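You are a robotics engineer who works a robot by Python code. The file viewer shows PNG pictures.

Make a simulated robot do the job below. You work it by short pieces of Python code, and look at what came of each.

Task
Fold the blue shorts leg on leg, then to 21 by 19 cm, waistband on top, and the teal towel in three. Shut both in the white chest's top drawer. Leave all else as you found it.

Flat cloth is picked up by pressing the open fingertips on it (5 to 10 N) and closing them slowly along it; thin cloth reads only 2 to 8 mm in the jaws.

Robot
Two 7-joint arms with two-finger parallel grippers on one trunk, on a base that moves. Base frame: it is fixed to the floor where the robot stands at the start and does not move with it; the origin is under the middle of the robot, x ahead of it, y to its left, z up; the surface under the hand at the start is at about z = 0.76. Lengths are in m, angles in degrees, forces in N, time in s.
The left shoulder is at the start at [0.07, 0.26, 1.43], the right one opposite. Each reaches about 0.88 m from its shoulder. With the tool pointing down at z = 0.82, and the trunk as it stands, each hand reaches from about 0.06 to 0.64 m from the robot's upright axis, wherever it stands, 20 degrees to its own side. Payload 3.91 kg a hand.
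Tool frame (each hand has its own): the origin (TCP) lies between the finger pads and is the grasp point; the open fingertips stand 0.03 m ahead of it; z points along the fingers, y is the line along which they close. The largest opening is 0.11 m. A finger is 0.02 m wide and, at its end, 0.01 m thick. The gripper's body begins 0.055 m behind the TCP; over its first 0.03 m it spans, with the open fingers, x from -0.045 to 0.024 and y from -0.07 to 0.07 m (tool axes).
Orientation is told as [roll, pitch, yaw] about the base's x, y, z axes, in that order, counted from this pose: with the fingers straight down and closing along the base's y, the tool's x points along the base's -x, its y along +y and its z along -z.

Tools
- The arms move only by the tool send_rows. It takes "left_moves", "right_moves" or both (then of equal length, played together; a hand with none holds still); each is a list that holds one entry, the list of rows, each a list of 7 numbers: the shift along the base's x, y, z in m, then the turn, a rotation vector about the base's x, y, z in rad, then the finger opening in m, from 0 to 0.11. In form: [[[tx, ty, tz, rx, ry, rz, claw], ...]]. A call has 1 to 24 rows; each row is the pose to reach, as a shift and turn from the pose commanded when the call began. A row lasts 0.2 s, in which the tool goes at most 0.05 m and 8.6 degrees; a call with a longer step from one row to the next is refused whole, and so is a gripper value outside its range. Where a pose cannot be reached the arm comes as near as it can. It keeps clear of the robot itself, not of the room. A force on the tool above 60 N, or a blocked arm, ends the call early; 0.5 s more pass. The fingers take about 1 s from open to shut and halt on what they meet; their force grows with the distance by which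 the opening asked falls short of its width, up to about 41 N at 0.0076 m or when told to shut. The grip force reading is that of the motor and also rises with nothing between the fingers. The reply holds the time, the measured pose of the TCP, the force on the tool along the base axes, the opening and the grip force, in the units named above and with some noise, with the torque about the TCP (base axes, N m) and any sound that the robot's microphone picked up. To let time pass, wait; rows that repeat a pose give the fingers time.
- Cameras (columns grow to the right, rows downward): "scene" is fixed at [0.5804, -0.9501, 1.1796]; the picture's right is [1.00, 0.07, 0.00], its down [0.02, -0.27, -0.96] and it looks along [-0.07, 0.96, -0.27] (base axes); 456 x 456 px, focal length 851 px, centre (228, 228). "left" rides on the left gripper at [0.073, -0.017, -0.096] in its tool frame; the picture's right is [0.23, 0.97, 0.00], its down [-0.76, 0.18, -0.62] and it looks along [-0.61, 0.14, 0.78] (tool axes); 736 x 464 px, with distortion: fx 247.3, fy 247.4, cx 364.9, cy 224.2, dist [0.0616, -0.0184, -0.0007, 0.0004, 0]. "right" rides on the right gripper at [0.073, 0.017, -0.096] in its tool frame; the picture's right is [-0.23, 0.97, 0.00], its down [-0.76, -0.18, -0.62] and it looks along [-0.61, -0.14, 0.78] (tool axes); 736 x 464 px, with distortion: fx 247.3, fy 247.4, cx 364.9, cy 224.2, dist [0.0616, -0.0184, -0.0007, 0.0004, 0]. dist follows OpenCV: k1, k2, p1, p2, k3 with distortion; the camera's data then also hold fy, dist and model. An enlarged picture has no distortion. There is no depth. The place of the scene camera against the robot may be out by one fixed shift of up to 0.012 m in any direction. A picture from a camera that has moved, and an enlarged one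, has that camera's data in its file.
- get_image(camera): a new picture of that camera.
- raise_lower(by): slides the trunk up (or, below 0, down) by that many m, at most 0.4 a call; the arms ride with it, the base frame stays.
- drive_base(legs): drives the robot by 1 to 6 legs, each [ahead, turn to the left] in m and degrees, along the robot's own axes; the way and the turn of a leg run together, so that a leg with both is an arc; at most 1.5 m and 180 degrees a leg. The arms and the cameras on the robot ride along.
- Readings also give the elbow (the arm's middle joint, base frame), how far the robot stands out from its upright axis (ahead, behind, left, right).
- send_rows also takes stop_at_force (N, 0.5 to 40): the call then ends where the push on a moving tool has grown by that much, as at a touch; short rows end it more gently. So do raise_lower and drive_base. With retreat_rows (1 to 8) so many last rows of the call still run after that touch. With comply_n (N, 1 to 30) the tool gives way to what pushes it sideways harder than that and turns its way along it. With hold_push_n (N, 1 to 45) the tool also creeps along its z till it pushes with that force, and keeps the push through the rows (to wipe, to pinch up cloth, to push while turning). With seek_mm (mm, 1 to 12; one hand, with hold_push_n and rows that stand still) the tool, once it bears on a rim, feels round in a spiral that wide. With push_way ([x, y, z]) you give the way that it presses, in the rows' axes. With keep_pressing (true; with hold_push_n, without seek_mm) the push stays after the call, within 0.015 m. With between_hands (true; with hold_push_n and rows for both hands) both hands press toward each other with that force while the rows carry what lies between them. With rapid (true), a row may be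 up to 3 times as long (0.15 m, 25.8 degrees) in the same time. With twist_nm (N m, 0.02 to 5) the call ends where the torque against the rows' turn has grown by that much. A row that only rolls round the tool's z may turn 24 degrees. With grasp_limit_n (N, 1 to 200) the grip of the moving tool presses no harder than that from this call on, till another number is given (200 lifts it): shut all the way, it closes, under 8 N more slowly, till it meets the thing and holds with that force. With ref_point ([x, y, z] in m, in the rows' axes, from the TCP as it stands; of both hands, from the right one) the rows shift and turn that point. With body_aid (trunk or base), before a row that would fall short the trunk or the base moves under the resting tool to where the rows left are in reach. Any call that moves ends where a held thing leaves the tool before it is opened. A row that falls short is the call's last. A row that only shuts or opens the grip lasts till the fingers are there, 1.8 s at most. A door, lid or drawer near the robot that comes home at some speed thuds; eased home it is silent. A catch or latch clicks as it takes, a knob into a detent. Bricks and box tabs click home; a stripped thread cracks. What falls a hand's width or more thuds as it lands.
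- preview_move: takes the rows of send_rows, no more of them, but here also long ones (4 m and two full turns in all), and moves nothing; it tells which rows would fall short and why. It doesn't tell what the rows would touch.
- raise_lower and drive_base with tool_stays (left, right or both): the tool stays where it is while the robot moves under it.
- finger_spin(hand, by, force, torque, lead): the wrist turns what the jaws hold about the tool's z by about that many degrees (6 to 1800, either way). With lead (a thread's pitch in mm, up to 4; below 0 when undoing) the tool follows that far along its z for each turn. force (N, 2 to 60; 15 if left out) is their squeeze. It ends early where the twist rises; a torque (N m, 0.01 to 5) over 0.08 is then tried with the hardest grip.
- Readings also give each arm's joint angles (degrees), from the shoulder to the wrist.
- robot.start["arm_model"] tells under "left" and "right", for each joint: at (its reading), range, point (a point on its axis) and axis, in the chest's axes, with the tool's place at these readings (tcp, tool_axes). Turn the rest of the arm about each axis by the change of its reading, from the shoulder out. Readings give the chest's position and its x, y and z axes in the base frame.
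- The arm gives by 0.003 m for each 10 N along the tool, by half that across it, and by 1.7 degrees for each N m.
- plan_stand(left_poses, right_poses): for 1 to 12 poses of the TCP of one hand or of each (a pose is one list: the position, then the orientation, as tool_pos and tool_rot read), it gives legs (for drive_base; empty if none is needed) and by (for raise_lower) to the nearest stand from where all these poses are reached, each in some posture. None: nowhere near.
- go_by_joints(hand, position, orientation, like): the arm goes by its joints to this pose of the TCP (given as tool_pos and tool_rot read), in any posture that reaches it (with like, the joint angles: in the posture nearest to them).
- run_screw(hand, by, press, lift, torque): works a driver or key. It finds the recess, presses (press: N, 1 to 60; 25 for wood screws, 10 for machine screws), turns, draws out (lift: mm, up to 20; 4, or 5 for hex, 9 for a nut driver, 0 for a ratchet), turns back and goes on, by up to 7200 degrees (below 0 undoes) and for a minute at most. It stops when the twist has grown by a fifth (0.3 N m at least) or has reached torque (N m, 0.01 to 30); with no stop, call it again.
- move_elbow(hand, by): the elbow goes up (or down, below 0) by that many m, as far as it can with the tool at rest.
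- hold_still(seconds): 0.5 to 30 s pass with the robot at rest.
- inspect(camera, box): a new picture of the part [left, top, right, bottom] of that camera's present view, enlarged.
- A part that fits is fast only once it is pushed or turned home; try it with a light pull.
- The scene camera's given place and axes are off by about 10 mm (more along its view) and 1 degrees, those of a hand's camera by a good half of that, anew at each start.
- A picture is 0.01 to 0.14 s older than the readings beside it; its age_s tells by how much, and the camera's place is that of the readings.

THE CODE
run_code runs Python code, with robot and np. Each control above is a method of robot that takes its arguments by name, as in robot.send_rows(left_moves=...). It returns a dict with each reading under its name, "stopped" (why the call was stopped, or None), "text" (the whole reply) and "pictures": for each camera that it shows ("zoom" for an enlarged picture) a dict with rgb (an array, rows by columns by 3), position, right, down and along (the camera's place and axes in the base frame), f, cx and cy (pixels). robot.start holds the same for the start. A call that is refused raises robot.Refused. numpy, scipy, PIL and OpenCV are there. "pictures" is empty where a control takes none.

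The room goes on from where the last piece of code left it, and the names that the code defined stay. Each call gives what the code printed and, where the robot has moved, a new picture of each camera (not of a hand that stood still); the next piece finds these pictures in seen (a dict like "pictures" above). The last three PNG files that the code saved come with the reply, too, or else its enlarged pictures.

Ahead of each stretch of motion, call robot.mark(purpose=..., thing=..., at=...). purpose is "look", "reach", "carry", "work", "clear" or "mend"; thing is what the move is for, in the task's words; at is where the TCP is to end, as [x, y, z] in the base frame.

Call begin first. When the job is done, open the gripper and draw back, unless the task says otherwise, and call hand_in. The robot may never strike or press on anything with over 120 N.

Request:
begin()

```text
The code runs in /workdir/runs/start0.
clock: 0.0
left_tool_pos: [0.521, 0.2618, 0.9763]
left_tool_rot: [0.0, 0.0, 0.0]
left_force: [0.0, 0.0, 0.0]
left_moment: [0.0, 0.0, 0.0]
left_grip_width: 0.11
left_gripper_force: 0.0
left_joint angles: [73.5, 32.1, -100.6, 85.4, -69.4, -12.4, 142.3]
left_elbow: [0.391, 0.436, 1.329]
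right_tool_pos: [0.4231, -0.174, 0.9346]
right_tool_rot: [-0.1, 0.0, 0.0]
right_force: [0.0, 0.0, 0.0]
right_moment: [0.0, 0.0, 0.0]
right_grip_width: 0.11
right_gripper_force: 0.0
right_joint angles: [4.2, -1.7, -12.5, 104.2, -2.5, -108.7, 14.9]
right_elbow: [0.128, -0.242, 1.055]
trunk travel left (down, up): [-0.94, 0.0]
robot x, y, heading: [0.0038, 0.0035, 0.1]
stands out: [0.6, 0.28, 0.51, 0.32]
chest position: [0.0002, 0.0001, 1.4299]
chest axes: [[1.0, 0.0, -0.0002], [0.0, 1.0, -0.0001], [0.0002, 0.0001, 1.0]]
at 0 s; pictures: scene, right, left
```

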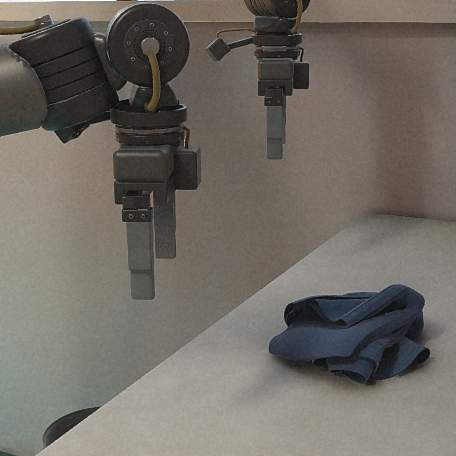

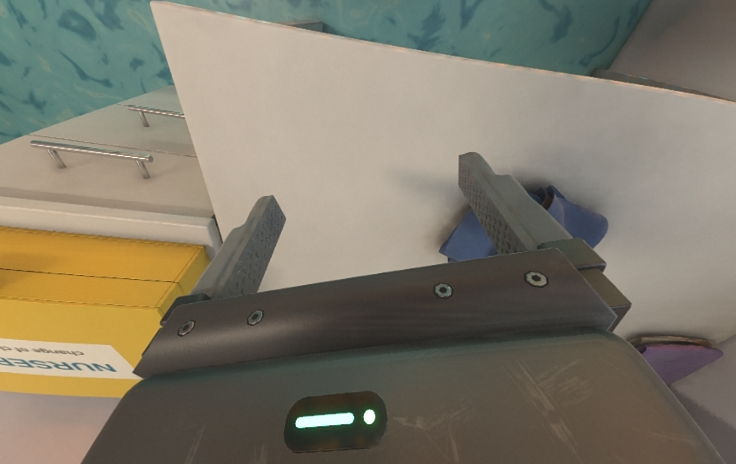

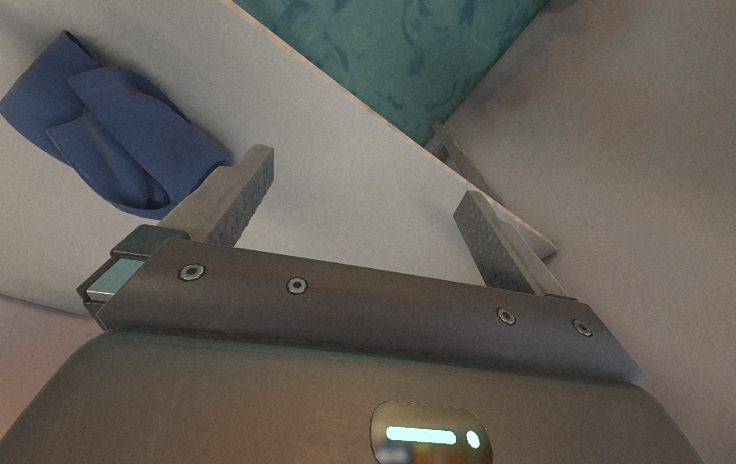

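```python
import json
s=robot.start
for k,v in s.items():
    if k not in('pictures','text'): print(k, v)
for c,p in s['pictures'].items():
    print(c,{k:(v if k!='rgb' else v.shape) for k,v in p.items()})
print([m for m in dir(robot) if not m.startswith('_')])
```

```text
stopped None
clock 0.0
left_tool_pos [0.521, 0.2618, 0.9763]
left_tool_rot [0.0, 0.0, 0.0]
left_force [0.0, 0.0, 0.0]
left_moment [0.0, 0.0, 0.0]
left_grip_width 0.11
left_gripper_force 0.0
left_joint angles [73.5, 32.1, -100.6, 85.4, -69.4, -12.4, 142.3]
left_elbow [0.391, 0.436, 1.329]
right_tool_pos [0.4231, -0.174, 0.9346]
right_tool_rot [-0.1, 0.0, 0.0]
right_force [0.0, 0.0, 0.0]
right_moment [0.0, 0.0, 0.0]
right_grip_width 0.11
right_gripper_force 0.0
right_joint angles [4.2, -1.7, -12.5, 104.2, -2.5, -108.7, 14.9]
right_elbow [0.128, -0.242, 1.055]
trunk travel left (down, up) [-0.94, 0.0]
robot x, y, heading [0.0038, 0.0035, 0.1]
stands out [0.6, 0.28, 0.51, 0.32]
chest position [0.0002, 0.0001, 1.4299]
chest axes [[1.0, 0.0, -0.0002], [0.0, 1.0, -0.0001], [0.0002, 0.0001, 1.0]]
arm_model {'left': {'at': [73.47, 32.14, -100.65, 85.37, -69.39, -12.37, 142.31], 'range': [[-66.0, 170.0], [-23.0, 147.0], [-147.0, 147.0], [2.0, 144.0], [-84.0, 84.0], [-115.0, 115.0], [-172.0, 172.0]], 'point': [[0.0698, 0.1877, 0.0001], [0.0698, 0.26, 0.0001], [0.1619, 0.3204, -0.0272], [0.3909, 0.4355, -0.1011], [0.5338, 0.2716, -0.1876], [0.5207, 0.2614, -0.2634], [0.5207, 0.2615, -0.3184]], 'axis': [[0.0, -1.0, -0.0001], [0.2844, -0.0001, 0.9587], [-0.8118, -0.532, 0.2408], [-0.3738, 0.1565, -0.9142], [-0.7729, -0.5975, 0.2137], [-0.6116, 0.7912, 0.0004], [-0.0003, -0.0007, 1.0]], 'slides': [False, False, False, False, False, False, False], 'tcp': [0.5208, 0.2616, -0.4534], 'tool_axes': [[-1.0, -0.0002, -0.0003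], [-0.0002, 1.0, 0.0007], [0.0003, 0.0007, -1.0]]}, 'right': {'at': [4.16, -1.69, -12.47, 104.21, -2.52, -108.68, 14.92], 'range': [[-66.0, 170.0], [-23.0, 147.0], [-147.0, 147.0], [2.0, 144.0], [-84.0, 84.0], [-115.0, 115.0], [-172.0, 172.0]], 'point': [[0.0698, -0.1879, 0.0001], [0.0698, -0.2603, 0.0001], [0.078, -0.2569, -0.1131], [0.1275, -0.2424, -0.3748], [0.3519, -0.193, -0.33], [0.4229, -0.174, -0.3052], [0.4229, -0.1741, -0.3602]], 'axis': [[0.0, -1.0, -0.0001], [-0.9974, 0.0, -0.0727], [0.0727, 0.0297, -0.9969], [0.2174, -0.976, -0.0132], [0.3093, 0.0817, -0.9474], [0.2579, -0.9662, 0.0009], [-0.0001, -0.0009, -1.0]], 'slides': [False, False, False, False, False, False, False], 'tcp': [0.4228, -0.1742, -0.4952], 'tool_axes': [[-1.0, -0.0004, 0.0001], [-0.0004, 1.0, -0.0009], [-0.0001, -0.0009, -1.0]]}}
scene {'position': array([ 0.5804, -0.9501,  1.1796]), 'right': array([0.9974, 0.0716, 0.    ]), 'down': array([ 0.0195, -0.272 , -0.9621]), 'along': array([-0.0689,  0.9596, -0.2727]), 'f': 850.9, 'cx': 228.0, 'cy': 228.0, 'age_s': 0.092, 'rgb': (456, 456, 3)}
right {'position': array([ 0.3512, -0.1571,  1.0305]), 'right': array([2.275e-01, 9.737e-01, 4.000e-04]), 'down': array([ 0.7617, -0.1783,  0.623 ]), 'along': array([ 0.6067, -0.1414, -0.7823]), 'f': 247.3, 'cx': 364.9, 'cy': 224.2, 'fy': 247.4, 'dist': array([ 0.0616, -0.0184, -0.0007,  0.0004,  0.    ]), 'model': 'radial', 'age_s': 0.099, 'rgb': (464, 736, 3)}
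left {'position': array([0.4482, 0.2448, 1.0717]), 'right': array([-0.2267,  0.974 ,  0.002 ]), 'down': array([0.7616, 0.176 , 0.6237]), 'along': array([ 0.6071,  0.1429, -0.7817]), 'f': 247.3, 'cx': 364.9, 'cy': 224.2, 'fy': 247.4, 'dist': array([ 0.0616, -0.0184, -0.0007,  0.0004,  0.    ]), 'model': 'radial', 'age_s': 0.09, 'rgb': (464, 736, 3)}
['Refused', 'start']
at 0 s; pictures: none, as the robot has not moved
```

```python
import cv2
from PIL import Image, ImageDraw
from scipy.spatial.transform import Rotation as Rot
def Kd(p):
    K=np.array([[p['f'],0,p['cx']],[0,p.get('fy',p['f']),p['cy']],[0,0,1.]])
    d=np.array(p['dist'],float) if p.get('dist') is not None else np.zeros(5)
    return K,d
def Rc(p): return np.array([p['right'],p['down'],p['along']],float)
def ray(p,uv):
    K,d=Kd(p); uv=np.array(uv,float).reshape(-1,1,2)
    n=cv2.undistortPointsIter(uv,K,d,None,None,(3,100,1e-9)).reshape(-1,2)
    r=np.c_[n,np.ones(len(n))]@Rc(p)
    return r/np.linalg.norm(r,axis=1,keepdims=True)
def onz(p,uv,z):
    r=ray(p,uv); o=np.array(p['position']); t=(z-o[2])/r[:,2]
    return o+r*t[:,None]
def proj(p,X):
    X=np.array(X,float).reshape(-1,3); c=(X-np.array(p['position']))@Rc(p).T
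    K,d=Kd(p); zz=np.where(c[:,2]>1e-3,c[:,2],np.nan)
    x=c[:,0]/zz;y=c[:,1]/zz;r2=x*x+y*y
    r2=np.where(r2>4.0,np.nan,r2)
    k=1+d[0]*r2+d[1]*r2**2
    xd=x*k+2*d[2]*x*y+d[3]*(r2+2*x*x); yd=y*k+d[2]*(r2+2*y*y)+2*d[3]*x*y
    return np.c_[K[0,0]*xd+K[0,2],K[1,1]*yd+K[1,2]]
def tri(ps,uvs):
    A=np.zeros((3,3));b=np.zeros(3);L=[]
    for p,uv in zip(ps,uvs):
        r=ray(p,uv)[0];o=np.array(p['position']);M=np.eye(3)-np.outer(r,r);A+=M;b+=M@o;L.append((M,o))
    X=np.linalg.solve(A,b)
    return X,[float(np.linalg.norm(M@(X-o))) for M,o in L]
def ortho(p,z,xr,yr,res=0.001,grid=0.05,fn=None,gain=1.0):
    # up = +x, left = +y
    H=int(round((xr[1]-xr[0])/res));W=int(round((yr[1]-yr[0])/res))
    xs=xr[1]-(np.arange(H)+.5)*res; ys=yr[1]-(np.arange(W)+.5)*res
    Y,X=np.meshgrid(ys,xs)
    uv=proj(p,np.c_[X.ravel(),Y.ravel(),np.full(X.size,z)]); uv=np.nan_to_num(uv,nan=-10).astype(np.float32).reshape(H,W,2)
    im=cv2.remap(np.ascontiguousarray(p['rgb']),uv[...,0],uv[...,1],cv2.INTER_CUBIC)
    im=np.clip(im.astype(float)*gain,0,255).astype(np.uint8)
    if grid:
        ov=im.copy()
        for gx in np.arange(np.ceil(xr[0]/grid),np.floor(xr[1]/grid)+1)*grid:
            r=int((xr[1]-gx)/res);cv2.line(ov,(0,r),(W,r),(255,255,0),1)
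        for gy in np.arange(np.ceil(yr[0]/grid),np.floor(yr[1]/grid)+1)*grid:
            c=int((yr[1]-gy)/res);cv2.line(ov,(c,0),(c,H),(255,255,0),1)
        im=cv2.addWeighted(im,0.78,ov,0.22,0)
        for gx in np.arange(np.ceil(xr[0]/grid),np.floor(xr[1]/grid)+1)*grid:
            r=int((xr[1]-gx)/res);cv2.putText(im,'%.2f'%gx,(2,r-2),0,0.38,(255,60,60),1)
        for gy in np.arange(np.ceil(yr[0]/grid),np.floor(yr[1]/grid)+1)*grid:
            c=int((yr[1]-gy)/res);cv2.putText(im,'%.2f'%gy,(c+2,12),0,0.38,(255,60,60),1)
    if fn: Image.fromarray(im).save(fn)
    return im
P0=robot.start['pictures']
ortho(P0['right'],0.76,(0.0,1.3),(-1.0,0.7),0.002,0.1,'o_r.png');
ortho(P0['left'],0.76,(0.0,1.3),(-0.7,1.0),0.002,0.1,'o_l.png');
ortho(P0['scene'],0.76,(0.0,1.3),(-0.7,1.0),0.002,0.1,'o_s.png');
```

```text
at 0 s; pictures: o_r.png, o_l.png, o_s.png
```

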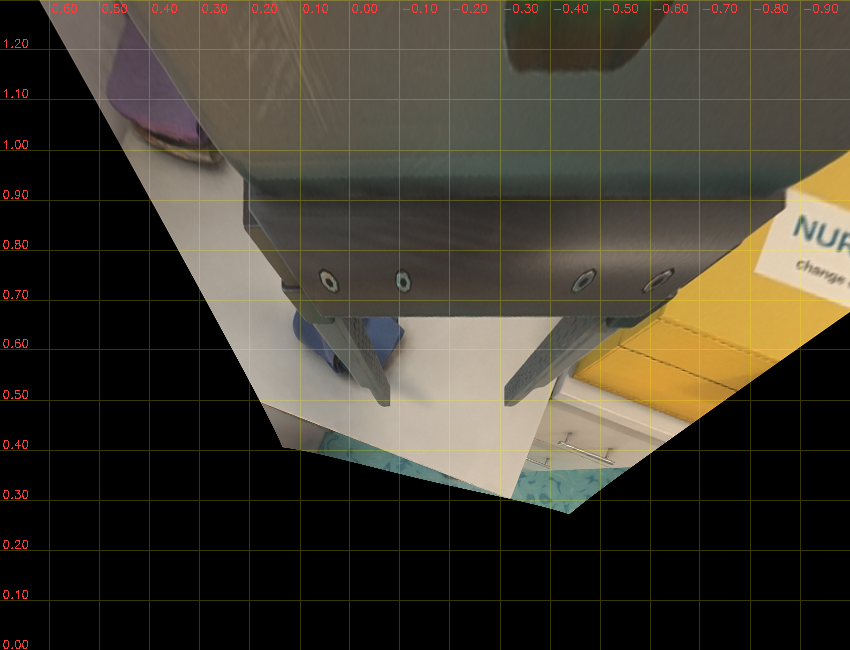

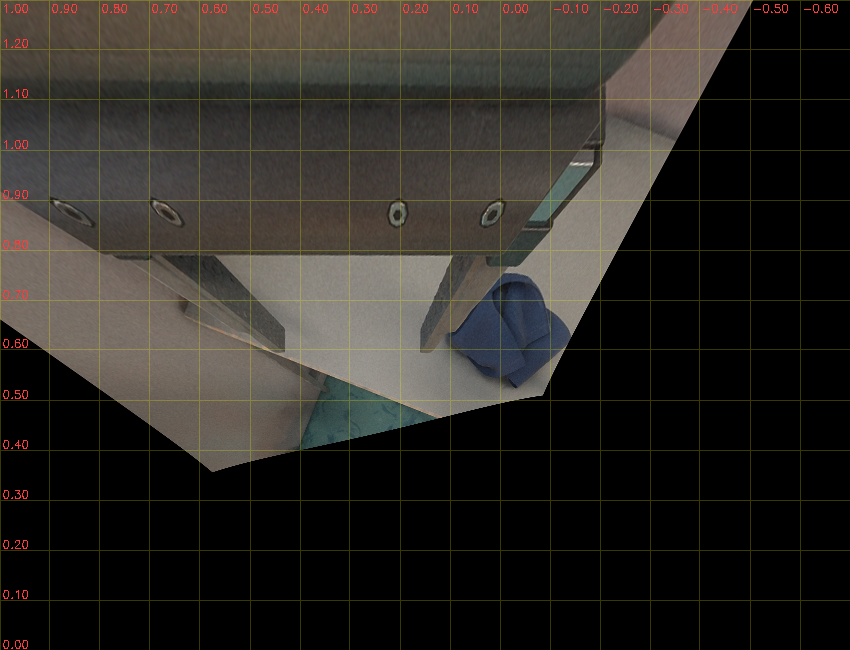

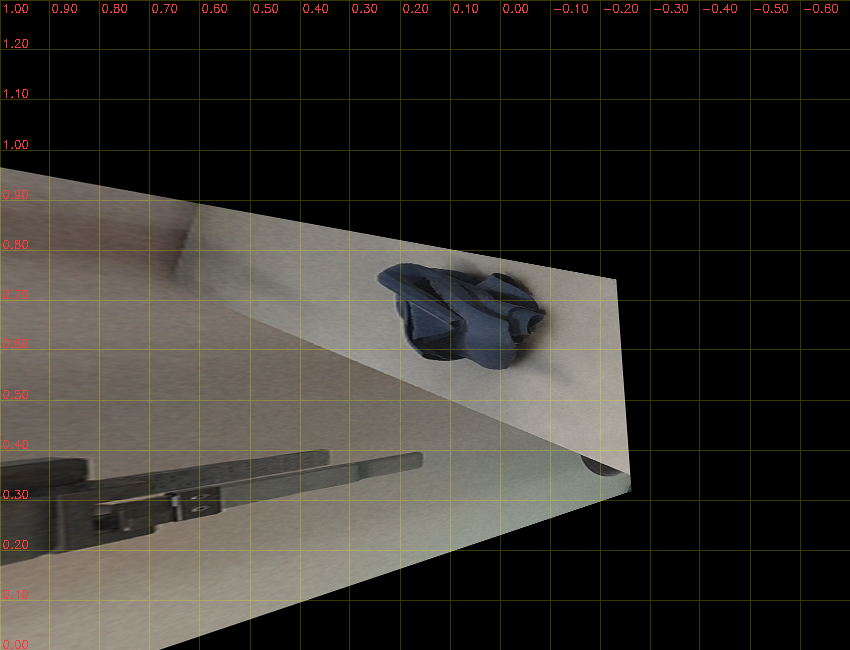

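```python
a=robot.inspect(camera='scene',box=[256,240,456,440]);Image.fromarray(a['pictures']['zoom']['rgb']).save('a.png')
print({k:(v if k!='rgb' else v.shape) for k,v in a['pictures']['zoom'].items()})
a=robot.inspect(camera='left',box=[0,10,260,240]);Image.fromarray(a['pictures']['zoom']['rgb']).rotate(180).save('b.png')
a=robot.inspect(camera='right',box=[0,60,340,440]);Image.fromarray(a['pictures']['zoom']['rgb']).rotate(180).save('c.png')
```

```text
{'position': array([ 0.5804, -0.9501,  1.1796]), 'right': array([0.9974, 0.0716, 0.    ]), 'down': array([ 0.0195, -0.272 , -0.9621]), 'along': array([-0.0689,  0.9596, -0.2727]), 'f': 1940.1, 'cx': -63.8, 'cy': -27.4, 'age_s': 0.092, 'rgb': (456, 456, 3)}
at 0 s; pictures: a.png, b.png, c.png
```

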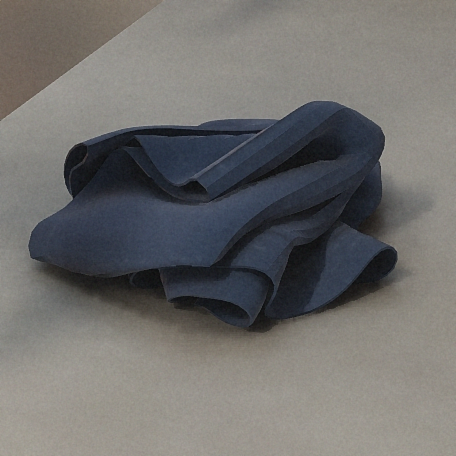

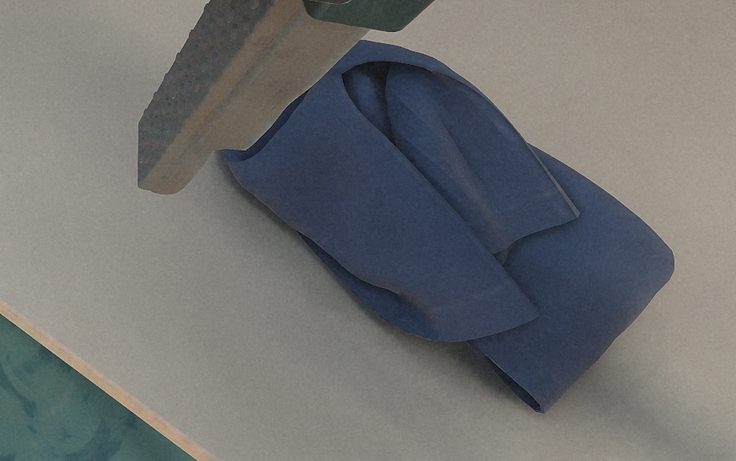

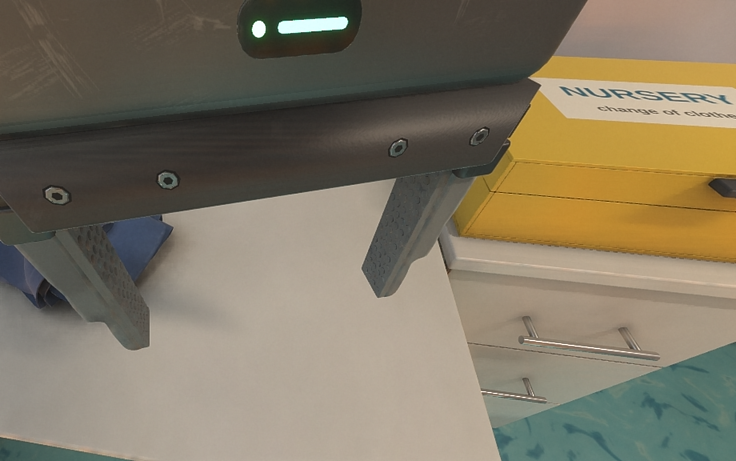

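```python
a=robot.inspect(camera='right',box=[576,280,736,440]);Image.fromarray(a['pictures']['zoom']['rgb']).rotate(180).save('a.png')
a=robot.inspect(camera='right',box=[400,120,640,280]);Image.fromarray(a['pictures']['zoom']['rgb']).rotate(180).save('b.png')
a=robot.inspect(camera='left',box=[400,0,736,300]);Image.fromarray(a['pictures']['zoom']['rgb']).rotate(180).save('c.png')
```

```text
at 0 s; pictures: a.png, b.png, c.png
```

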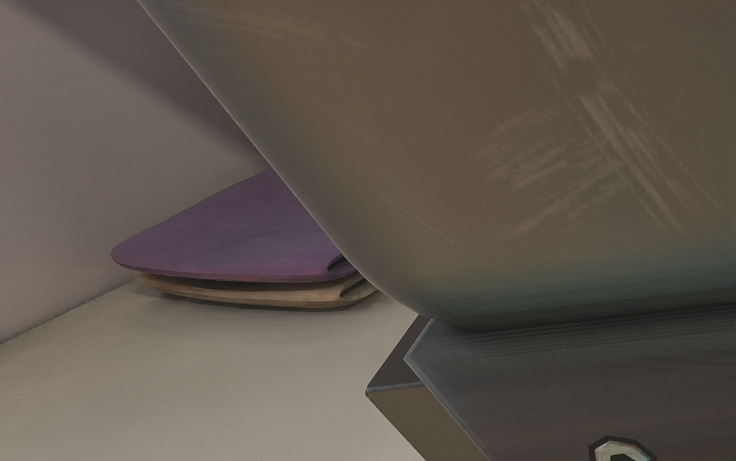

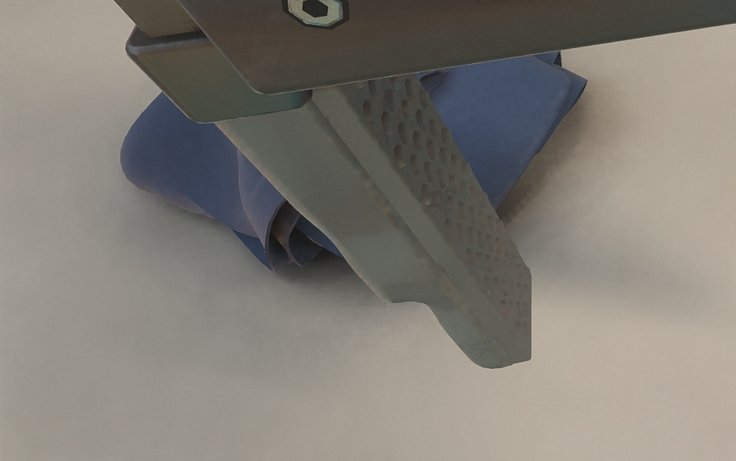

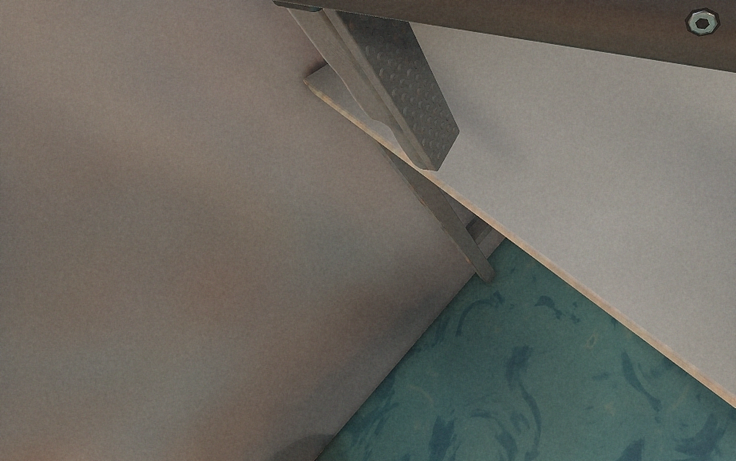

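```python
from scipy.spatial.transform import Slerp
R0=np.diag([-1.,1,-1])
ST=dict(robot.start)
def upd(r):
    for k,v in r.items():
        if k not in('pictures','text'): ST[k]=v
    return r
def E(rpy): return Rot.from_euler('xyz',rpy,degrees=True)
def pos(h): return np.array(ST[h+'_tool_pos'],float)
def rot(h): return E(ST[h+'_tool_rot'])
GR={'left':0.11,'right':0.11}
def brief(r):
    s='t=%.1f stop=%s'%(r.get('clock',0),r.get('stopped'))
    for h in('left','right'):
        if h+'_tool_pos' in r: s+='\n  %s p=%s r=%s F=%s w=%s gf=%s'%(h,r[h+'_tool_pos'],r[h+'_tool_rot'],r[h+'_force'],r[h+'_grip_width'],r[h+'_gripper_force'])
    for k in r:
        if 'sound' in k or 'heard' in k: s+='\n  %s: %s'%(k,r[k])
    print(s)
def asrot(x): return x if isinstance(x,Rot) else E(x)
def rows_from(h,poses):
    p0=pos(h);r0=rot(h)
    return [[*map(float,np.array(p)-p0),*map(float,(asrot(r)*r0.inv()).as_rotvec()),float(g)] for p,r,g in poses]
def path(h,wps,n,ease=True):
    # wps: list of (pos,rot,grip); smooth path through them, n rows
    from scipy.interpolate import PchipInterpolator as PC
    P=[pos(h)]+[np.array(w[0],float) for w in wps]; Rr=[rot(h)]+[asrot(w[1]) for w in wps]; G=[GR[h]]+[w[2] for w in wps]
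    d=[max(np.linalg.norm(P[i+1]-P[i])/0.05,(Rr[i+1]*Rr[i].inv()).magnitude()/0.15,0.05) for i in range(len(wps))]
    s=np.r_[0,np.cumsum(d)]
    if n is None: return s[-1]
    t=np.arange(1,n+1)/n
    if ease: t=0.55*t+0.45*(0.5-0.5*np.cos(np.pi*t))
    t=np.clip(t*s[-1],0,s[-1])
    pp=PC(s,np.array(P))(t); rr=Slerp(s,Rot.concatenate(Rr))(t); gg=np.interp(t,s,G)
    return [(pp[i],rr[i],gg[i]) for i in range(n)]
def okrows(rows):
    a=np.vstack([np.zeros(7),np.array(rows)])
    dp=np.linalg.norm(np.diff(a[:,:3],axis=0),axis=1).max()
    rr=Rot.from_rotvec(a[:,3:6]); dr=(rr[1:]*rr[:-1].inv()).magnitude().max()
    return dp<0.0495 and dr<np.radians(8.5)
def send(L=None,R=None,quiet=False,**kw):
    a={}
    if L is not None: a['left_moves']=[rows_from('left',L)]
    if R is not None: a['right_moves']=[rows_from('right',R)]
    r=upd(robot.send_rows(**a,**kw))
    if L is not None: GR['left']=L[-1][2]
    if R is not None: GR['right']=R[-1][2]
    if not quiet: brief(r)
    return r
def plan(L=None,R=None,slow=1.0,n=None):
    if n is None:
        n=max(2,int(np.ceil(slow*max([path(h,w,None) for h,w in(('left',L),('right',R)) if w]))))
    while True:
        pl={h:path(h,w,n) for h,w in(('left',L),('right',R)) if w}
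        if all(okrows(rows_from(h,q)) for h,q in pl.items()): return pl,n
        n+=1
def go(L=None,R=None,slow=1.0,n=None,**kw):
    pl,n=plan(L,R,slow,n)
    k=int(np.ceil(n/24)); m=int(np.ceil(n/k))
    for i in range(0,n,m):
        r=send(pl['left'][i:i+m] if L else None,pl['right'][i:i+m] if R else None,quiet=(i+m<n),**kw)
        if r['stopped']:
            print('STOPPED',r['stopped']);break
    return r
def prev(L=None,R=None):
    a={}
    if L: a['left_moves']=[rows_from('left',L)]
    if R: a['right_moves']=[rows_from('right',R)]
    r=robot.preview_move(**a);print(r['text']);return r
L=[([0.46,0.24,1.24],[0,-18,-22],0.11)];R=[([0.38,-0.22,1.24],[0,-25,-35],0.11)]
prev(L,R)
```

```text
right hand would fall short: row 1 (row 1: joint 6 at its end (1 is at the shoulder); short by 0.258 m and 36.0 degrees; the last pose is in reach with the trunk moved by -0.15 m; with body_aid the robot looks for a place from which the rows are in reach)
at 0 s; pictures: scene
```

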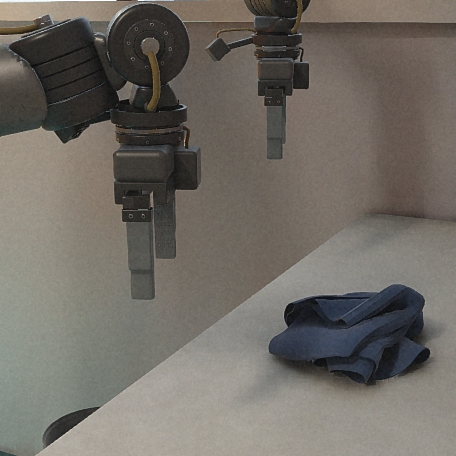

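```python
AM=robot.start['arm_model']
from scipy.optimize import least_squares
def fk(h,q,full=False):
    m=AM[h];Rm=np.eye(3);t=np.zeros(3);pts=[]
    for i in range(7):
        p=np.array(m['point'][i]);a=np.array(m['axis'][i]);a=a/np.linalg.norm(a)
        pts.append(Rm@p+t)
        Ri=Rot.from_rotvec(a*np.radians(q[i]-m['at'][i])).as_matrix()
        t=t+Rm@(p-Ri@p);Rm=Rm@Ri
    tcp=Rm@np.array(m['tcp'])+t; ax=Rm@np.array(m['tool_axes']).T
    return (tcp,ax,np.array(pts)) if full else (tcp,ax)
def chest():
    return np.array(ST['chest position']),np.array(ST['chest axes']).T
def ik(h,p,r,q0,ch=None,w=0.002):
    c,A=ch or chest(); pt=A.T@(np.array(p)-c); Rt=A.T@asrot(r).as_matrix()@R0
    rg=np.array(AM[h]['range']);mid=rg.mean(1);hw=(rg[:,1]-rg[:,0])/2
    def f(q):
        a,b=fk(h,q)
        return np.r_[(a-pt)*10,Rot.from_matrix(b@Rt.T).as_rotvec()*2,w*((q-mid)/hw)**3*10]
    s=least_squares(f,np.clip(q0,rg[:,0]+1,rg[:,1]-1),bounds=(rg[:,0],rg[:,1]),x_scale=50)
    a,b,pts=fk(h,s.x,True)
    return s.x,np.linalg.norm(a-pt),np.degrees(Rot.from_matrix(b@Rt.T).magnitude()),A@pts[3]+c
np.set_printoptions(precision=3,suppress=True,linewidth=150)
for h in('left','right'): print(fk(h,ST[h+'_joint angles'])[0])
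rng=np.random.default_rng(0)
for p,r in [([0.38,-0.22,1.24],[0,-25,-35]),([0.45,-0.25,1.2],[0,-30,-30]),([0.45,-0.25,1.15],[0,-35,-30]),([0.5,-0.2,0.8],[0,0,0])]:
    print(p,r)
    for q0 in [ST['right_joint angles'],[73.5,32,-100,85,-69,-12,142],[73.5,32,100,85,69,-12,-142],[40,60,-60,90,0,-60,0],[40,60,60,90,0,-60,0]]:
        print('  ',*ik('right',p,r,q0))
```

```text
[ 0.521  0.261 -0.453]
[ 0.423 -0.174 -0.495]
[0.38, -0.22, 1.24] [0, -25, -35]
   [  10.201  -23.      16.378  144.     -50.339 -115.      50.013] 0.09405976556069029 17.615526683733997 [ 0.162 -0.12   1.089]
   [ 128.251   52.412 -147.     144.     -32.584  -26.577  172.   ] 0.07501481005734277 36.40213396275227 [ 0.278 -0.55   1.561]
   [ 138.394  -23.     147.     144.      42.267  -10.175 -157.685] 0.04933233905040115 16.897921001944905 [ 0.325 -0.128  1.678]
   [  87.612   30.849 -136.067  144.      84.    -115.      75.395] 0.09182075980290594 14.2031780806492 [ 0.405 -0.436  1.394]
   [  10.201  -23.      16.378  144.     -50.335 -115.      50.009] 0.09405973021100583 17.615542481818135 [ 0.162 -0.12   1.089]
[0.45, -0.25, 1.2] [0, -30, -30]
   [  14.866  -23.      22.999  143.294  -51.924 -115.      40.829] 0.0236453617133346 12.21916785354846 [ 0.188 -0.123  1.096]
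   [ 75.752  54.811 -71.734 131.328 -84.    -25.528 172.   ] 0.058147521962977455 26.59931646742401 [ 0.307 -0.552  1.38 ]
   [ 127.379  -23.     147.     142.794   41.813  -34.02  -163.373] 0.02999293571499123 12.159934396418688 [ 0.368 -0.128  1.625]
   [  89.87    35.204 -137.134  144.      84.    -115.      67.082] 0.017189624904911608 8.97930954788051 [ 0.391 -0.461  1.407]
   [  14.866  -23.      22.999  143.295  -51.92  -115.      40.825] 0.023644800856159623 12.219256891175819 [ 0.188 -0.123  1.096]
[0.45, -0.25, 1.15] [0, -35, -30]
   [  12.771  -23.      23.509  139.152  -65.402 -115.      54.234] 0.007583713702425069 4.420500139692134 [ 0.176 -0.124  1.092]
   [ 105.932   43.208 -147.     140.12   -23.68   -64.797  172.   ] 0.03591506232251651 24.484373626205915 [ 0.354 -0.507  1.484]
   [ 115.375  -23.     147.     142.655   44.543  -51.129 -165.686] 0.03050865702237984 13.492063983782922 [ 0.402 -0.128  1.558]
   [  88.177   29.909 -143.247  140.025   84.    -115.      73.257] 0.004823552083003307 3.2549406886809 [ 0.406 -0.433  1.394]
   [  12.771  -23.      23.509  139.152  -65.402 -115.      54.235] 0.007583736872288469 4.420496814508121 [ 0.176 -0.124  1.092]
[0.5, -0.2, 0.8] [0, 0, 0]
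   [ 24.673   8.398 -21.222  55.334 -49.948 -68.972  64.431] 5.607923989108446e-06 0.0015034381011569393 [ 0.253 -0.304  1.1  ]
   [ 24.673   8.398 -21.222  55.333 -49.949 -68.972  64.431] 5.608165472476796e-06 0.0015034044808436577 [ 0.253 -0.304  1.1  ]
   [  65.159  -23.     133.348   60.203   33.211    1.914 -137.761] 4.73900300779076e-05 0.01469775914772926 [ 0.385 -0.133  1.261]
   [ 24.673   8.398 -21.222  55.334 -49.948 -68.972  64.431] 5.60798604077266e-06 0.001503451823114161 [ 0.253 -0.304  1.1  ]
   [ 24.673   8.398 -21.222  55.334 -49.948 -68.972  64.431] 5.607862187215116e-06 0.0015034126098482147 [ 0.253 -0.304  1.1  ]
at 0 s; pictures: none, as the robot has not moved
```

```python
for R in ([([0.52,-0.30,1.15],[0,-40,-40],0.11)],[([0.50,-0.32,1.12],[0,-38,-45],0.11)],[([0.48,-0.36,1.12],[0,-38,-50],0.11)]):
    print(ik('right',R[0][0],R[0][1],ST['right_joint angles']));prev(L,R)
```

```text
(array([  25.89 ,   28.527,  -32.362,  124.262,   -0.005, -115.   ,   68.149]), np.float64(0.004388675218002092), np.float64(1.8809531516063207), array([ 0.242, -0.426,  1.135]))
right hand would fall short: row 1 (row 1: joint 6 at its end (1 is at the shoulder); short by 0.047 m and 10.0 degrees; another posture of the arm reaches the last pose; with body_aid the robot looks for a place from which the rows are in reach)
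(array([  21.388,   30.072,  -30.811,  124.091,    0.003, -115.   ,   72.577]), np.float64(0.002782469229297232), np.float64(1.190691666574656), array([ 0.217, -0.436,  1.127]))
right hand would fall short: row 1 (row 1: joint 6 at its end (1 is at the shoulder); short by 0.02 m and 5.0 degrees; another posture of the arm reaches the last pose; with body_aid the robot looks for a place from which the rows are in reach)
(array([  16.396,   32.676,  -24.433,  126.529,   -0.006, -115.   ,   72.848]), np.float64(0.0036701179715821356), np.float64(1.5838262238412832), array([ 0.189, -0.454,  1.126]))
right hand would fall short: row 1 (row 1: joint 6 at its end (1 is at the shoulder); short by 0.034 m and 8.0 degrees; another posture of the arm reaches the last pose; with body_aid the robot looks for a place from which the rows are in reach)
at 0 s; pictures: scene
```

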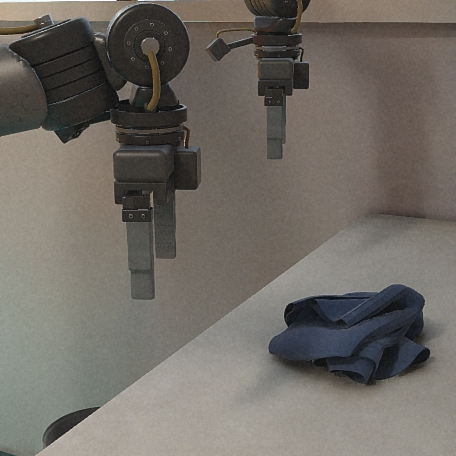

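```python
R=[([0.51,-0.30,1.10],[0,-42,-40],0.11)]
L=[([0.48,0.22,1.20],[0,-18,-22],0.11)]
r=robot.preview_move(left_moves=[rows_from('left',L)],right_moves=[rows_from('right',R)]);print(r['text'])
robot.mark(purpose='look',thing='teal towel and white chest',at=R[0][0])
r=go(L,R)
```

```text
every row is in reach
t=2.5 stop=None
  left p=[0.4802, 0.2196, 1.2001] r=[0.1, -18.0, -21.9] F=[0.3, 0.3, 0.0] w=0.11 gf=0.0
  right p=[0.5096, -0.3003, 1.1001] r=[0.3, -42.0, -39.9] F=[0.6, 0.1, 1.1] w=0.11 gf=0.1
at 2 s; pictures: scene, right, left
```

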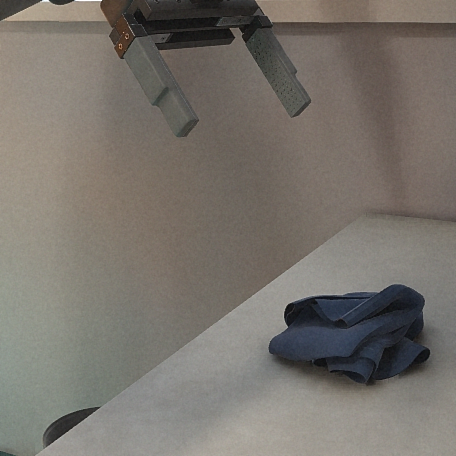

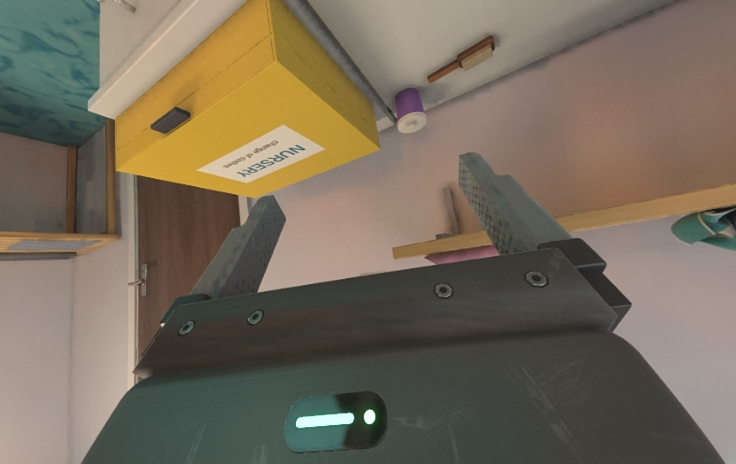

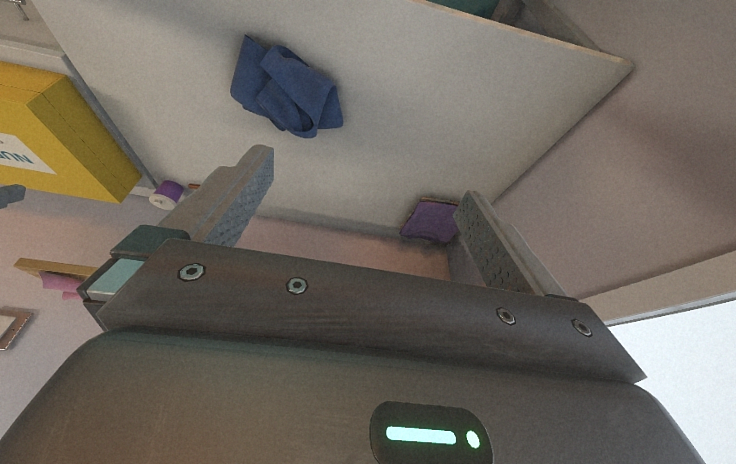

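```python
P1=dict(seen)
def zoom(cam,box,fn=None,flip=True):
    a=robot.inspect(camera=cam,box=[int(b) for b in box]);p=a['pictures']['zoom']
    if fn:
        im=Image.fromarray(p['rgb']); (im.rotate(180) if flip and cam!='scene' else im).save(fn)
    return p
Z1=zoom('right',[576,160,736,290],'a.png')
zoom('right',[360,0,560,300],'b.png')
ortho(P1['left'],0.76,(0.2,1.4),(-0.9,0.8),0.002,0.1,'c.png');
```

```text
at 2 s; pictures: a.png, b.png, c.png
```

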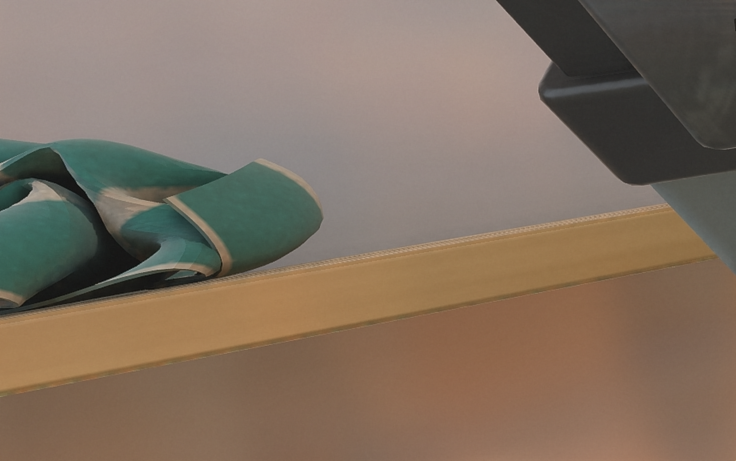

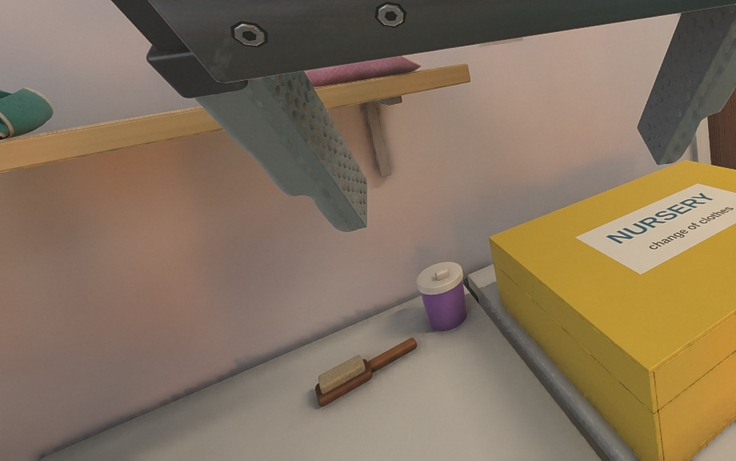

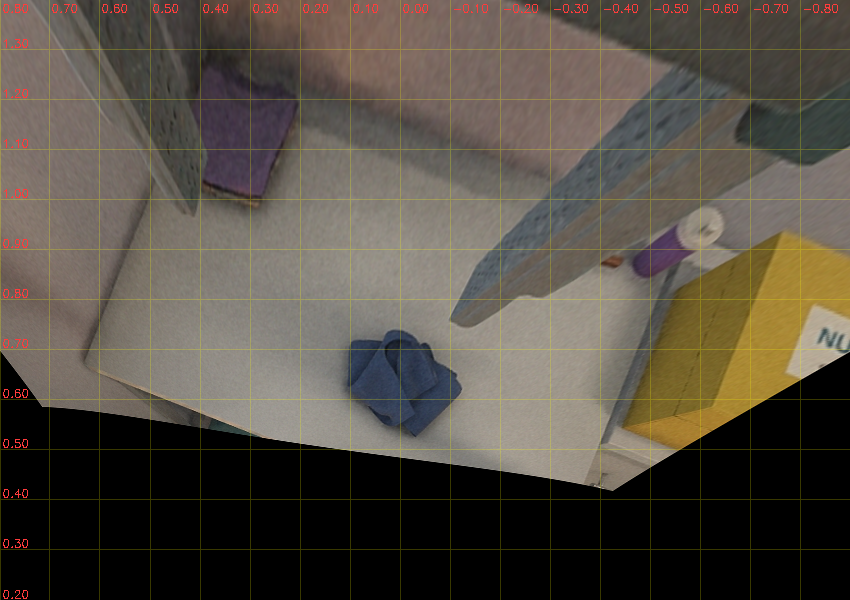

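```python
print('LF corner',tri([P0['left'],P1['left'],P0['scene']],[(557,251),(633,66),(368,213)]))
print('shelf end',tri([P1['right'],P1['left']],[(392,249),(15,264)]))
print('cup top',tri([P1['right'],P1['left']],[(412,123),(162,201)]))
print('RF',onz(P0['right'],[(152,2),(214,217),(735,101)],0.76))
print('LF',onz(P1['left'],[(633,66),(425,0),(497,203),(300,222),(400,236)],0.76))
print('back',onz(P1['right'],[(430,107),(660,3),(395,120)],0.76))
print('box corner',tri([P1['right'],P1['left']],[(380,147),(121,204)]),tri([P1['right'],P1['left'],P0['right']],[(276,62),(28,109),(185,303)]))
print('chest corner',tri([P1['left'],P0['right']],[(66,47),(214,217)]))
zoom('left',[0,0,200,140],'a.png');zoom('left',[0,220,160,360],'b.png');zoom('right',[0,0,300,280],'c.png');
```

```text
LF corner (array([0.707, 0.664, 0.738]), [0.015919952668701977, 0.022177807906820224, 0.03540962691432426])
shelf end (array([ 0.703, -0.467,  1.105]), [0.005102707307250826, 0.005102707307250728])
cup top (array([ 0.872, -0.496,  0.823]), [0.0017750854816610383, 0.0017750854816608848])
RF [[ 0.304 -0.319  0.76 ]
 [ 0.503 -0.4    0.76 ]
 [ 0.494  0.178  0.76 ]]
LF [[ 0.671  0.629  0.76 ]
 [ 0.525  0.275  0.76 ]
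 [ 1.036  0.508  0.76 ]
 [ 1.094 -0.16   0.76 ]
 [ 1.215  0.207  0.76 ]]
back [[ 0.957 -0.493  0.76 ]
 [ 1.097 -0.126  0.76 ]
 [ 0.914 -0.571  0.76 ]]
box corner (array([ 0.828, -0.561,  0.861]), [0.002365264422124155, 0.002365264422123937]) (array([ 0.553, -0.441,  0.863]), [0.01300018610533334, 0.007311874546623985, 0.01994279415364756])
chest corner (array([ 0.508, -0.41 ,  0.744]), [0.0042499886374323245, 0.004249988637432499])
at 2 s; pictures: a.png, b.png, c.png
```

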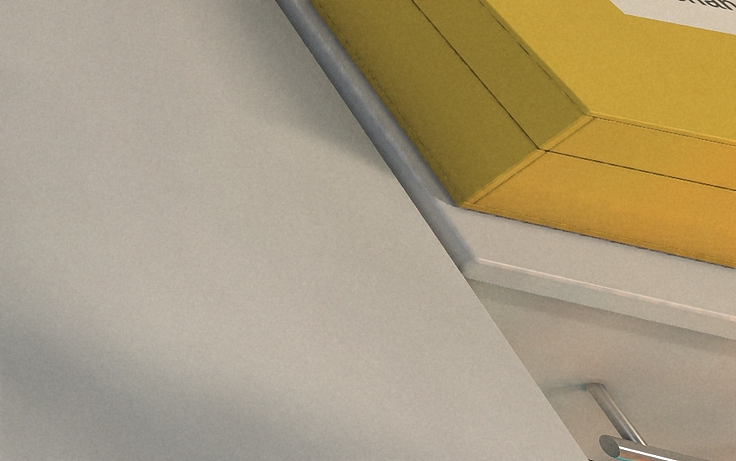

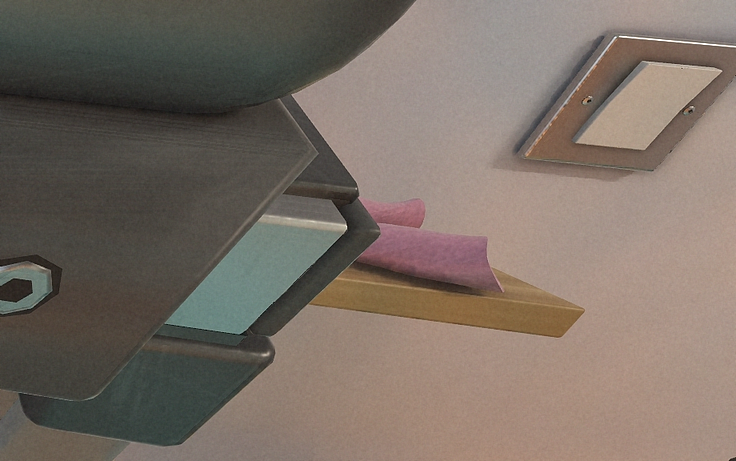

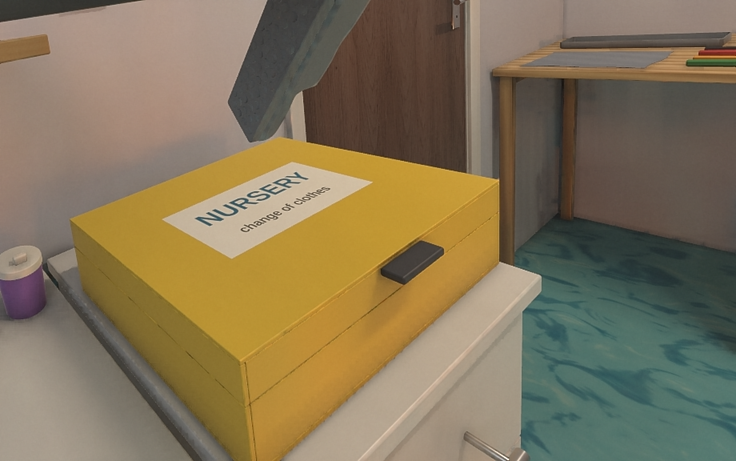

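```python
def enh(p,fn,flip=True,g=0.7,sc=1.0):
    a=p['rgb'].astype(float)/255; lo=np.percentile(a,0.5); hi=np.percentile(a,99.5)
    a=np.clip((a-lo)/(hi-lo),0,1)**g
    im=Image.fromarray((a*255).astype(np.uint8))
    if sc!=1: im=im.resize((int(im.width*sc),int(im.height*sc)),Image.LANCZOS)
    (im.rotate(180) if flip else im).save(fn)
Zl=zoom('left',[200,25,380,145]);enh(Zl,'a.png',sc=1.5)
Zs=zoom('scene',[265,250,435,420]);enh(Zs,'b.png',False,sc=2)
```

```text
at 2 s; pictures: a.png, b.png
```

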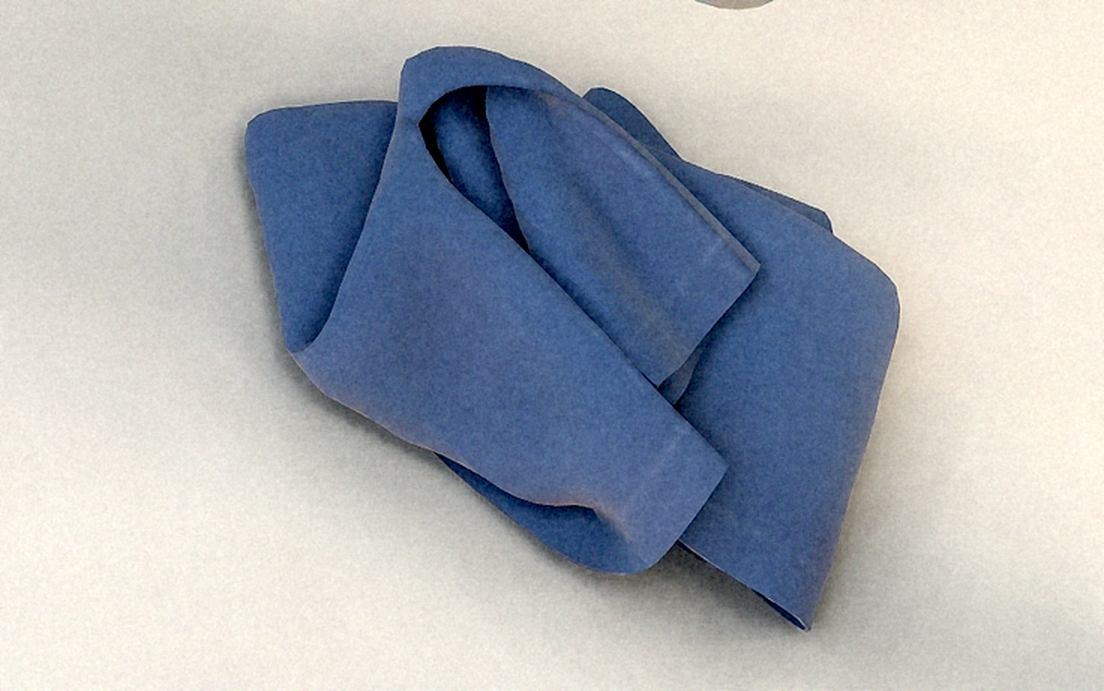

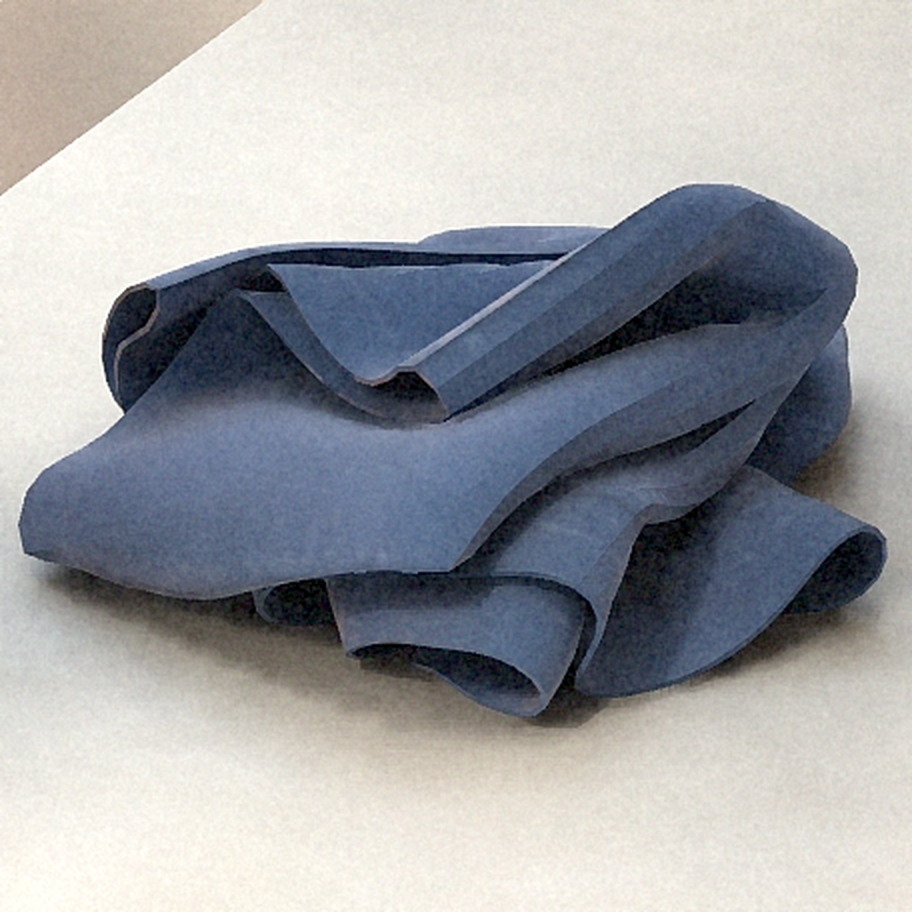

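```python
TH=-21.2; RT=Rot.from_euler('z',TH,degrees=True); MT=RT.as_matrix()
def W(u,v,z): return MT@np.array([u,v,z],float)
def T(p): return np.array(p,float)@MT
def toT(p):
    q=dict(p)
    for k in('position','right','down','along'): q[k]=T(p[k])
    return q
def RW(roll,pitch,yaw): return RT*E([roll,pitch,yaw])
pr=toT(P1['right'])
def onu(p,uv,u,ax=0):
    r=ray(p,uv);o=np.array(p['position']);return o+r*((u-o[ax])/r[:,ax])[:,None]
print('shelf edge',onu(pr,[(392,247),(393,259),(600,203),(600,222),(735,184),(735,204)],0.824))
print('towel',onu(pr,[(672,230),(735,230),(700,215),(715,245)],0.86))
print('chest',onz(pr,[(88,108),(140,55),(185,0)],0.744))
p0=toT(P0['right'])
print('drawer',onu(p0,[(31,143),(152,158),(127,107),(185,114),(195,156),(0,135)],0.60))
print({k:ST[k] for k in ST if 'elbow' in k or 'stands' in k or 'joint' in k or 'chest' in k or 'heading' in k})
print('sill',onu(toT(P0['scene']),[(20,22),(440,22),(440,2)],0.84,1),onu(toT(P1['left']),[(735,250),(735,298),(610,325)],0.84,1))
```

```text
shelf edge [[ 0.824 -0.178  1.097]
 [ 0.824 -0.18   1.115]
 [ 0.824  0.056  1.093]
 [ 0.824  0.051  1.112]
 [ 0.824  0.144  1.1  ]
 [ 0.824  0.14   1.117]]
towel [[0.86  0.112 1.131]
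 [0.86  0.152 1.14 ]
 [0.86  0.134 1.121]
 [0.86  0.136 1.151]]
chest [[ 0.643 -0.662  0.744]
 [ 0.644 -0.464  0.744]
 [ 0.639 -0.331  0.744]]
drawer [[ 0.6   -0.493  0.651]
 [ 0.6   -0.328  0.649]
 [ 0.6   -0.497  0.449]
 [ 0.6   -0.39   0.437]
 [ 0.6   -0.279  0.623]
 [ 0.6   -0.549  0.639]]
{'left_joint angles': [105.1, 39.3, -105.7, 128.0, -70.8, -11.0, 155.5], 'left_elbow': [0.373, 0.477, 1.502], 'right_joint angles': [21.8, 29.9, -34.5, 122.1, -9.6, -110.4, 81.0], 'right_elbow': [0.219, -0.433, 1.126], 'robot x, y, heading': [0.0038, 0.0035, 0.1], 'stands out': [0.57, 0.28, 0.55, 0.51], 'chest position': [0.0002, -0.0002, 1.4291], 'chest axes': [[1.0, 0.0, -0.0001], [0.0, 1.0, 0.0001], [0.0001, -0.0001, 1.0]], "left joints allow a turn about the tool's z of": [320.0, -10.0], "right joints allow a turn about the tool's z of": [90.0, -60.0]}
sill [[-0.329  0.84   1.107]
 [ 0.571  0.84   1.121]
 [ 0.569  0.84   1.155]] [[0.45  0.84  1.092]
 [0.476 0.84  1.142]
 [0.624 0.84  1.142]]
at 2 s; pictures: none, as the robot has not moved
```

```python
robot.mark(purpose='reach',thing='blue shorts',at=list(W(0.60,0.35,1.2)))
r=upd(robot.drive_base(legs=[[0.03,40],[0.10,0],[0.04,-61.3]]));brief(r);print(r['robot x, y, heading'],T([*r['robot x, y, heading'][:2],0]))
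```

```text
t=8.3 stop=None
  left p=[0.6697, 0.1147, 1.1996] r=[0.1, -18.0, -42.9] F=[0.3, -0.2, 0.1] w=0.11 gf=0.0
  right p=[0.5113, -0.3821, 1.1005] r=[0.1, -42.0, -61.3] F=[0.3, 0.1, 1.1] w=0.11 gf=0.1
[0.1441, 0.0796, -21.1] [0.106 0.126 0.   ]
at 8 s; pictures: scene, right, left
```

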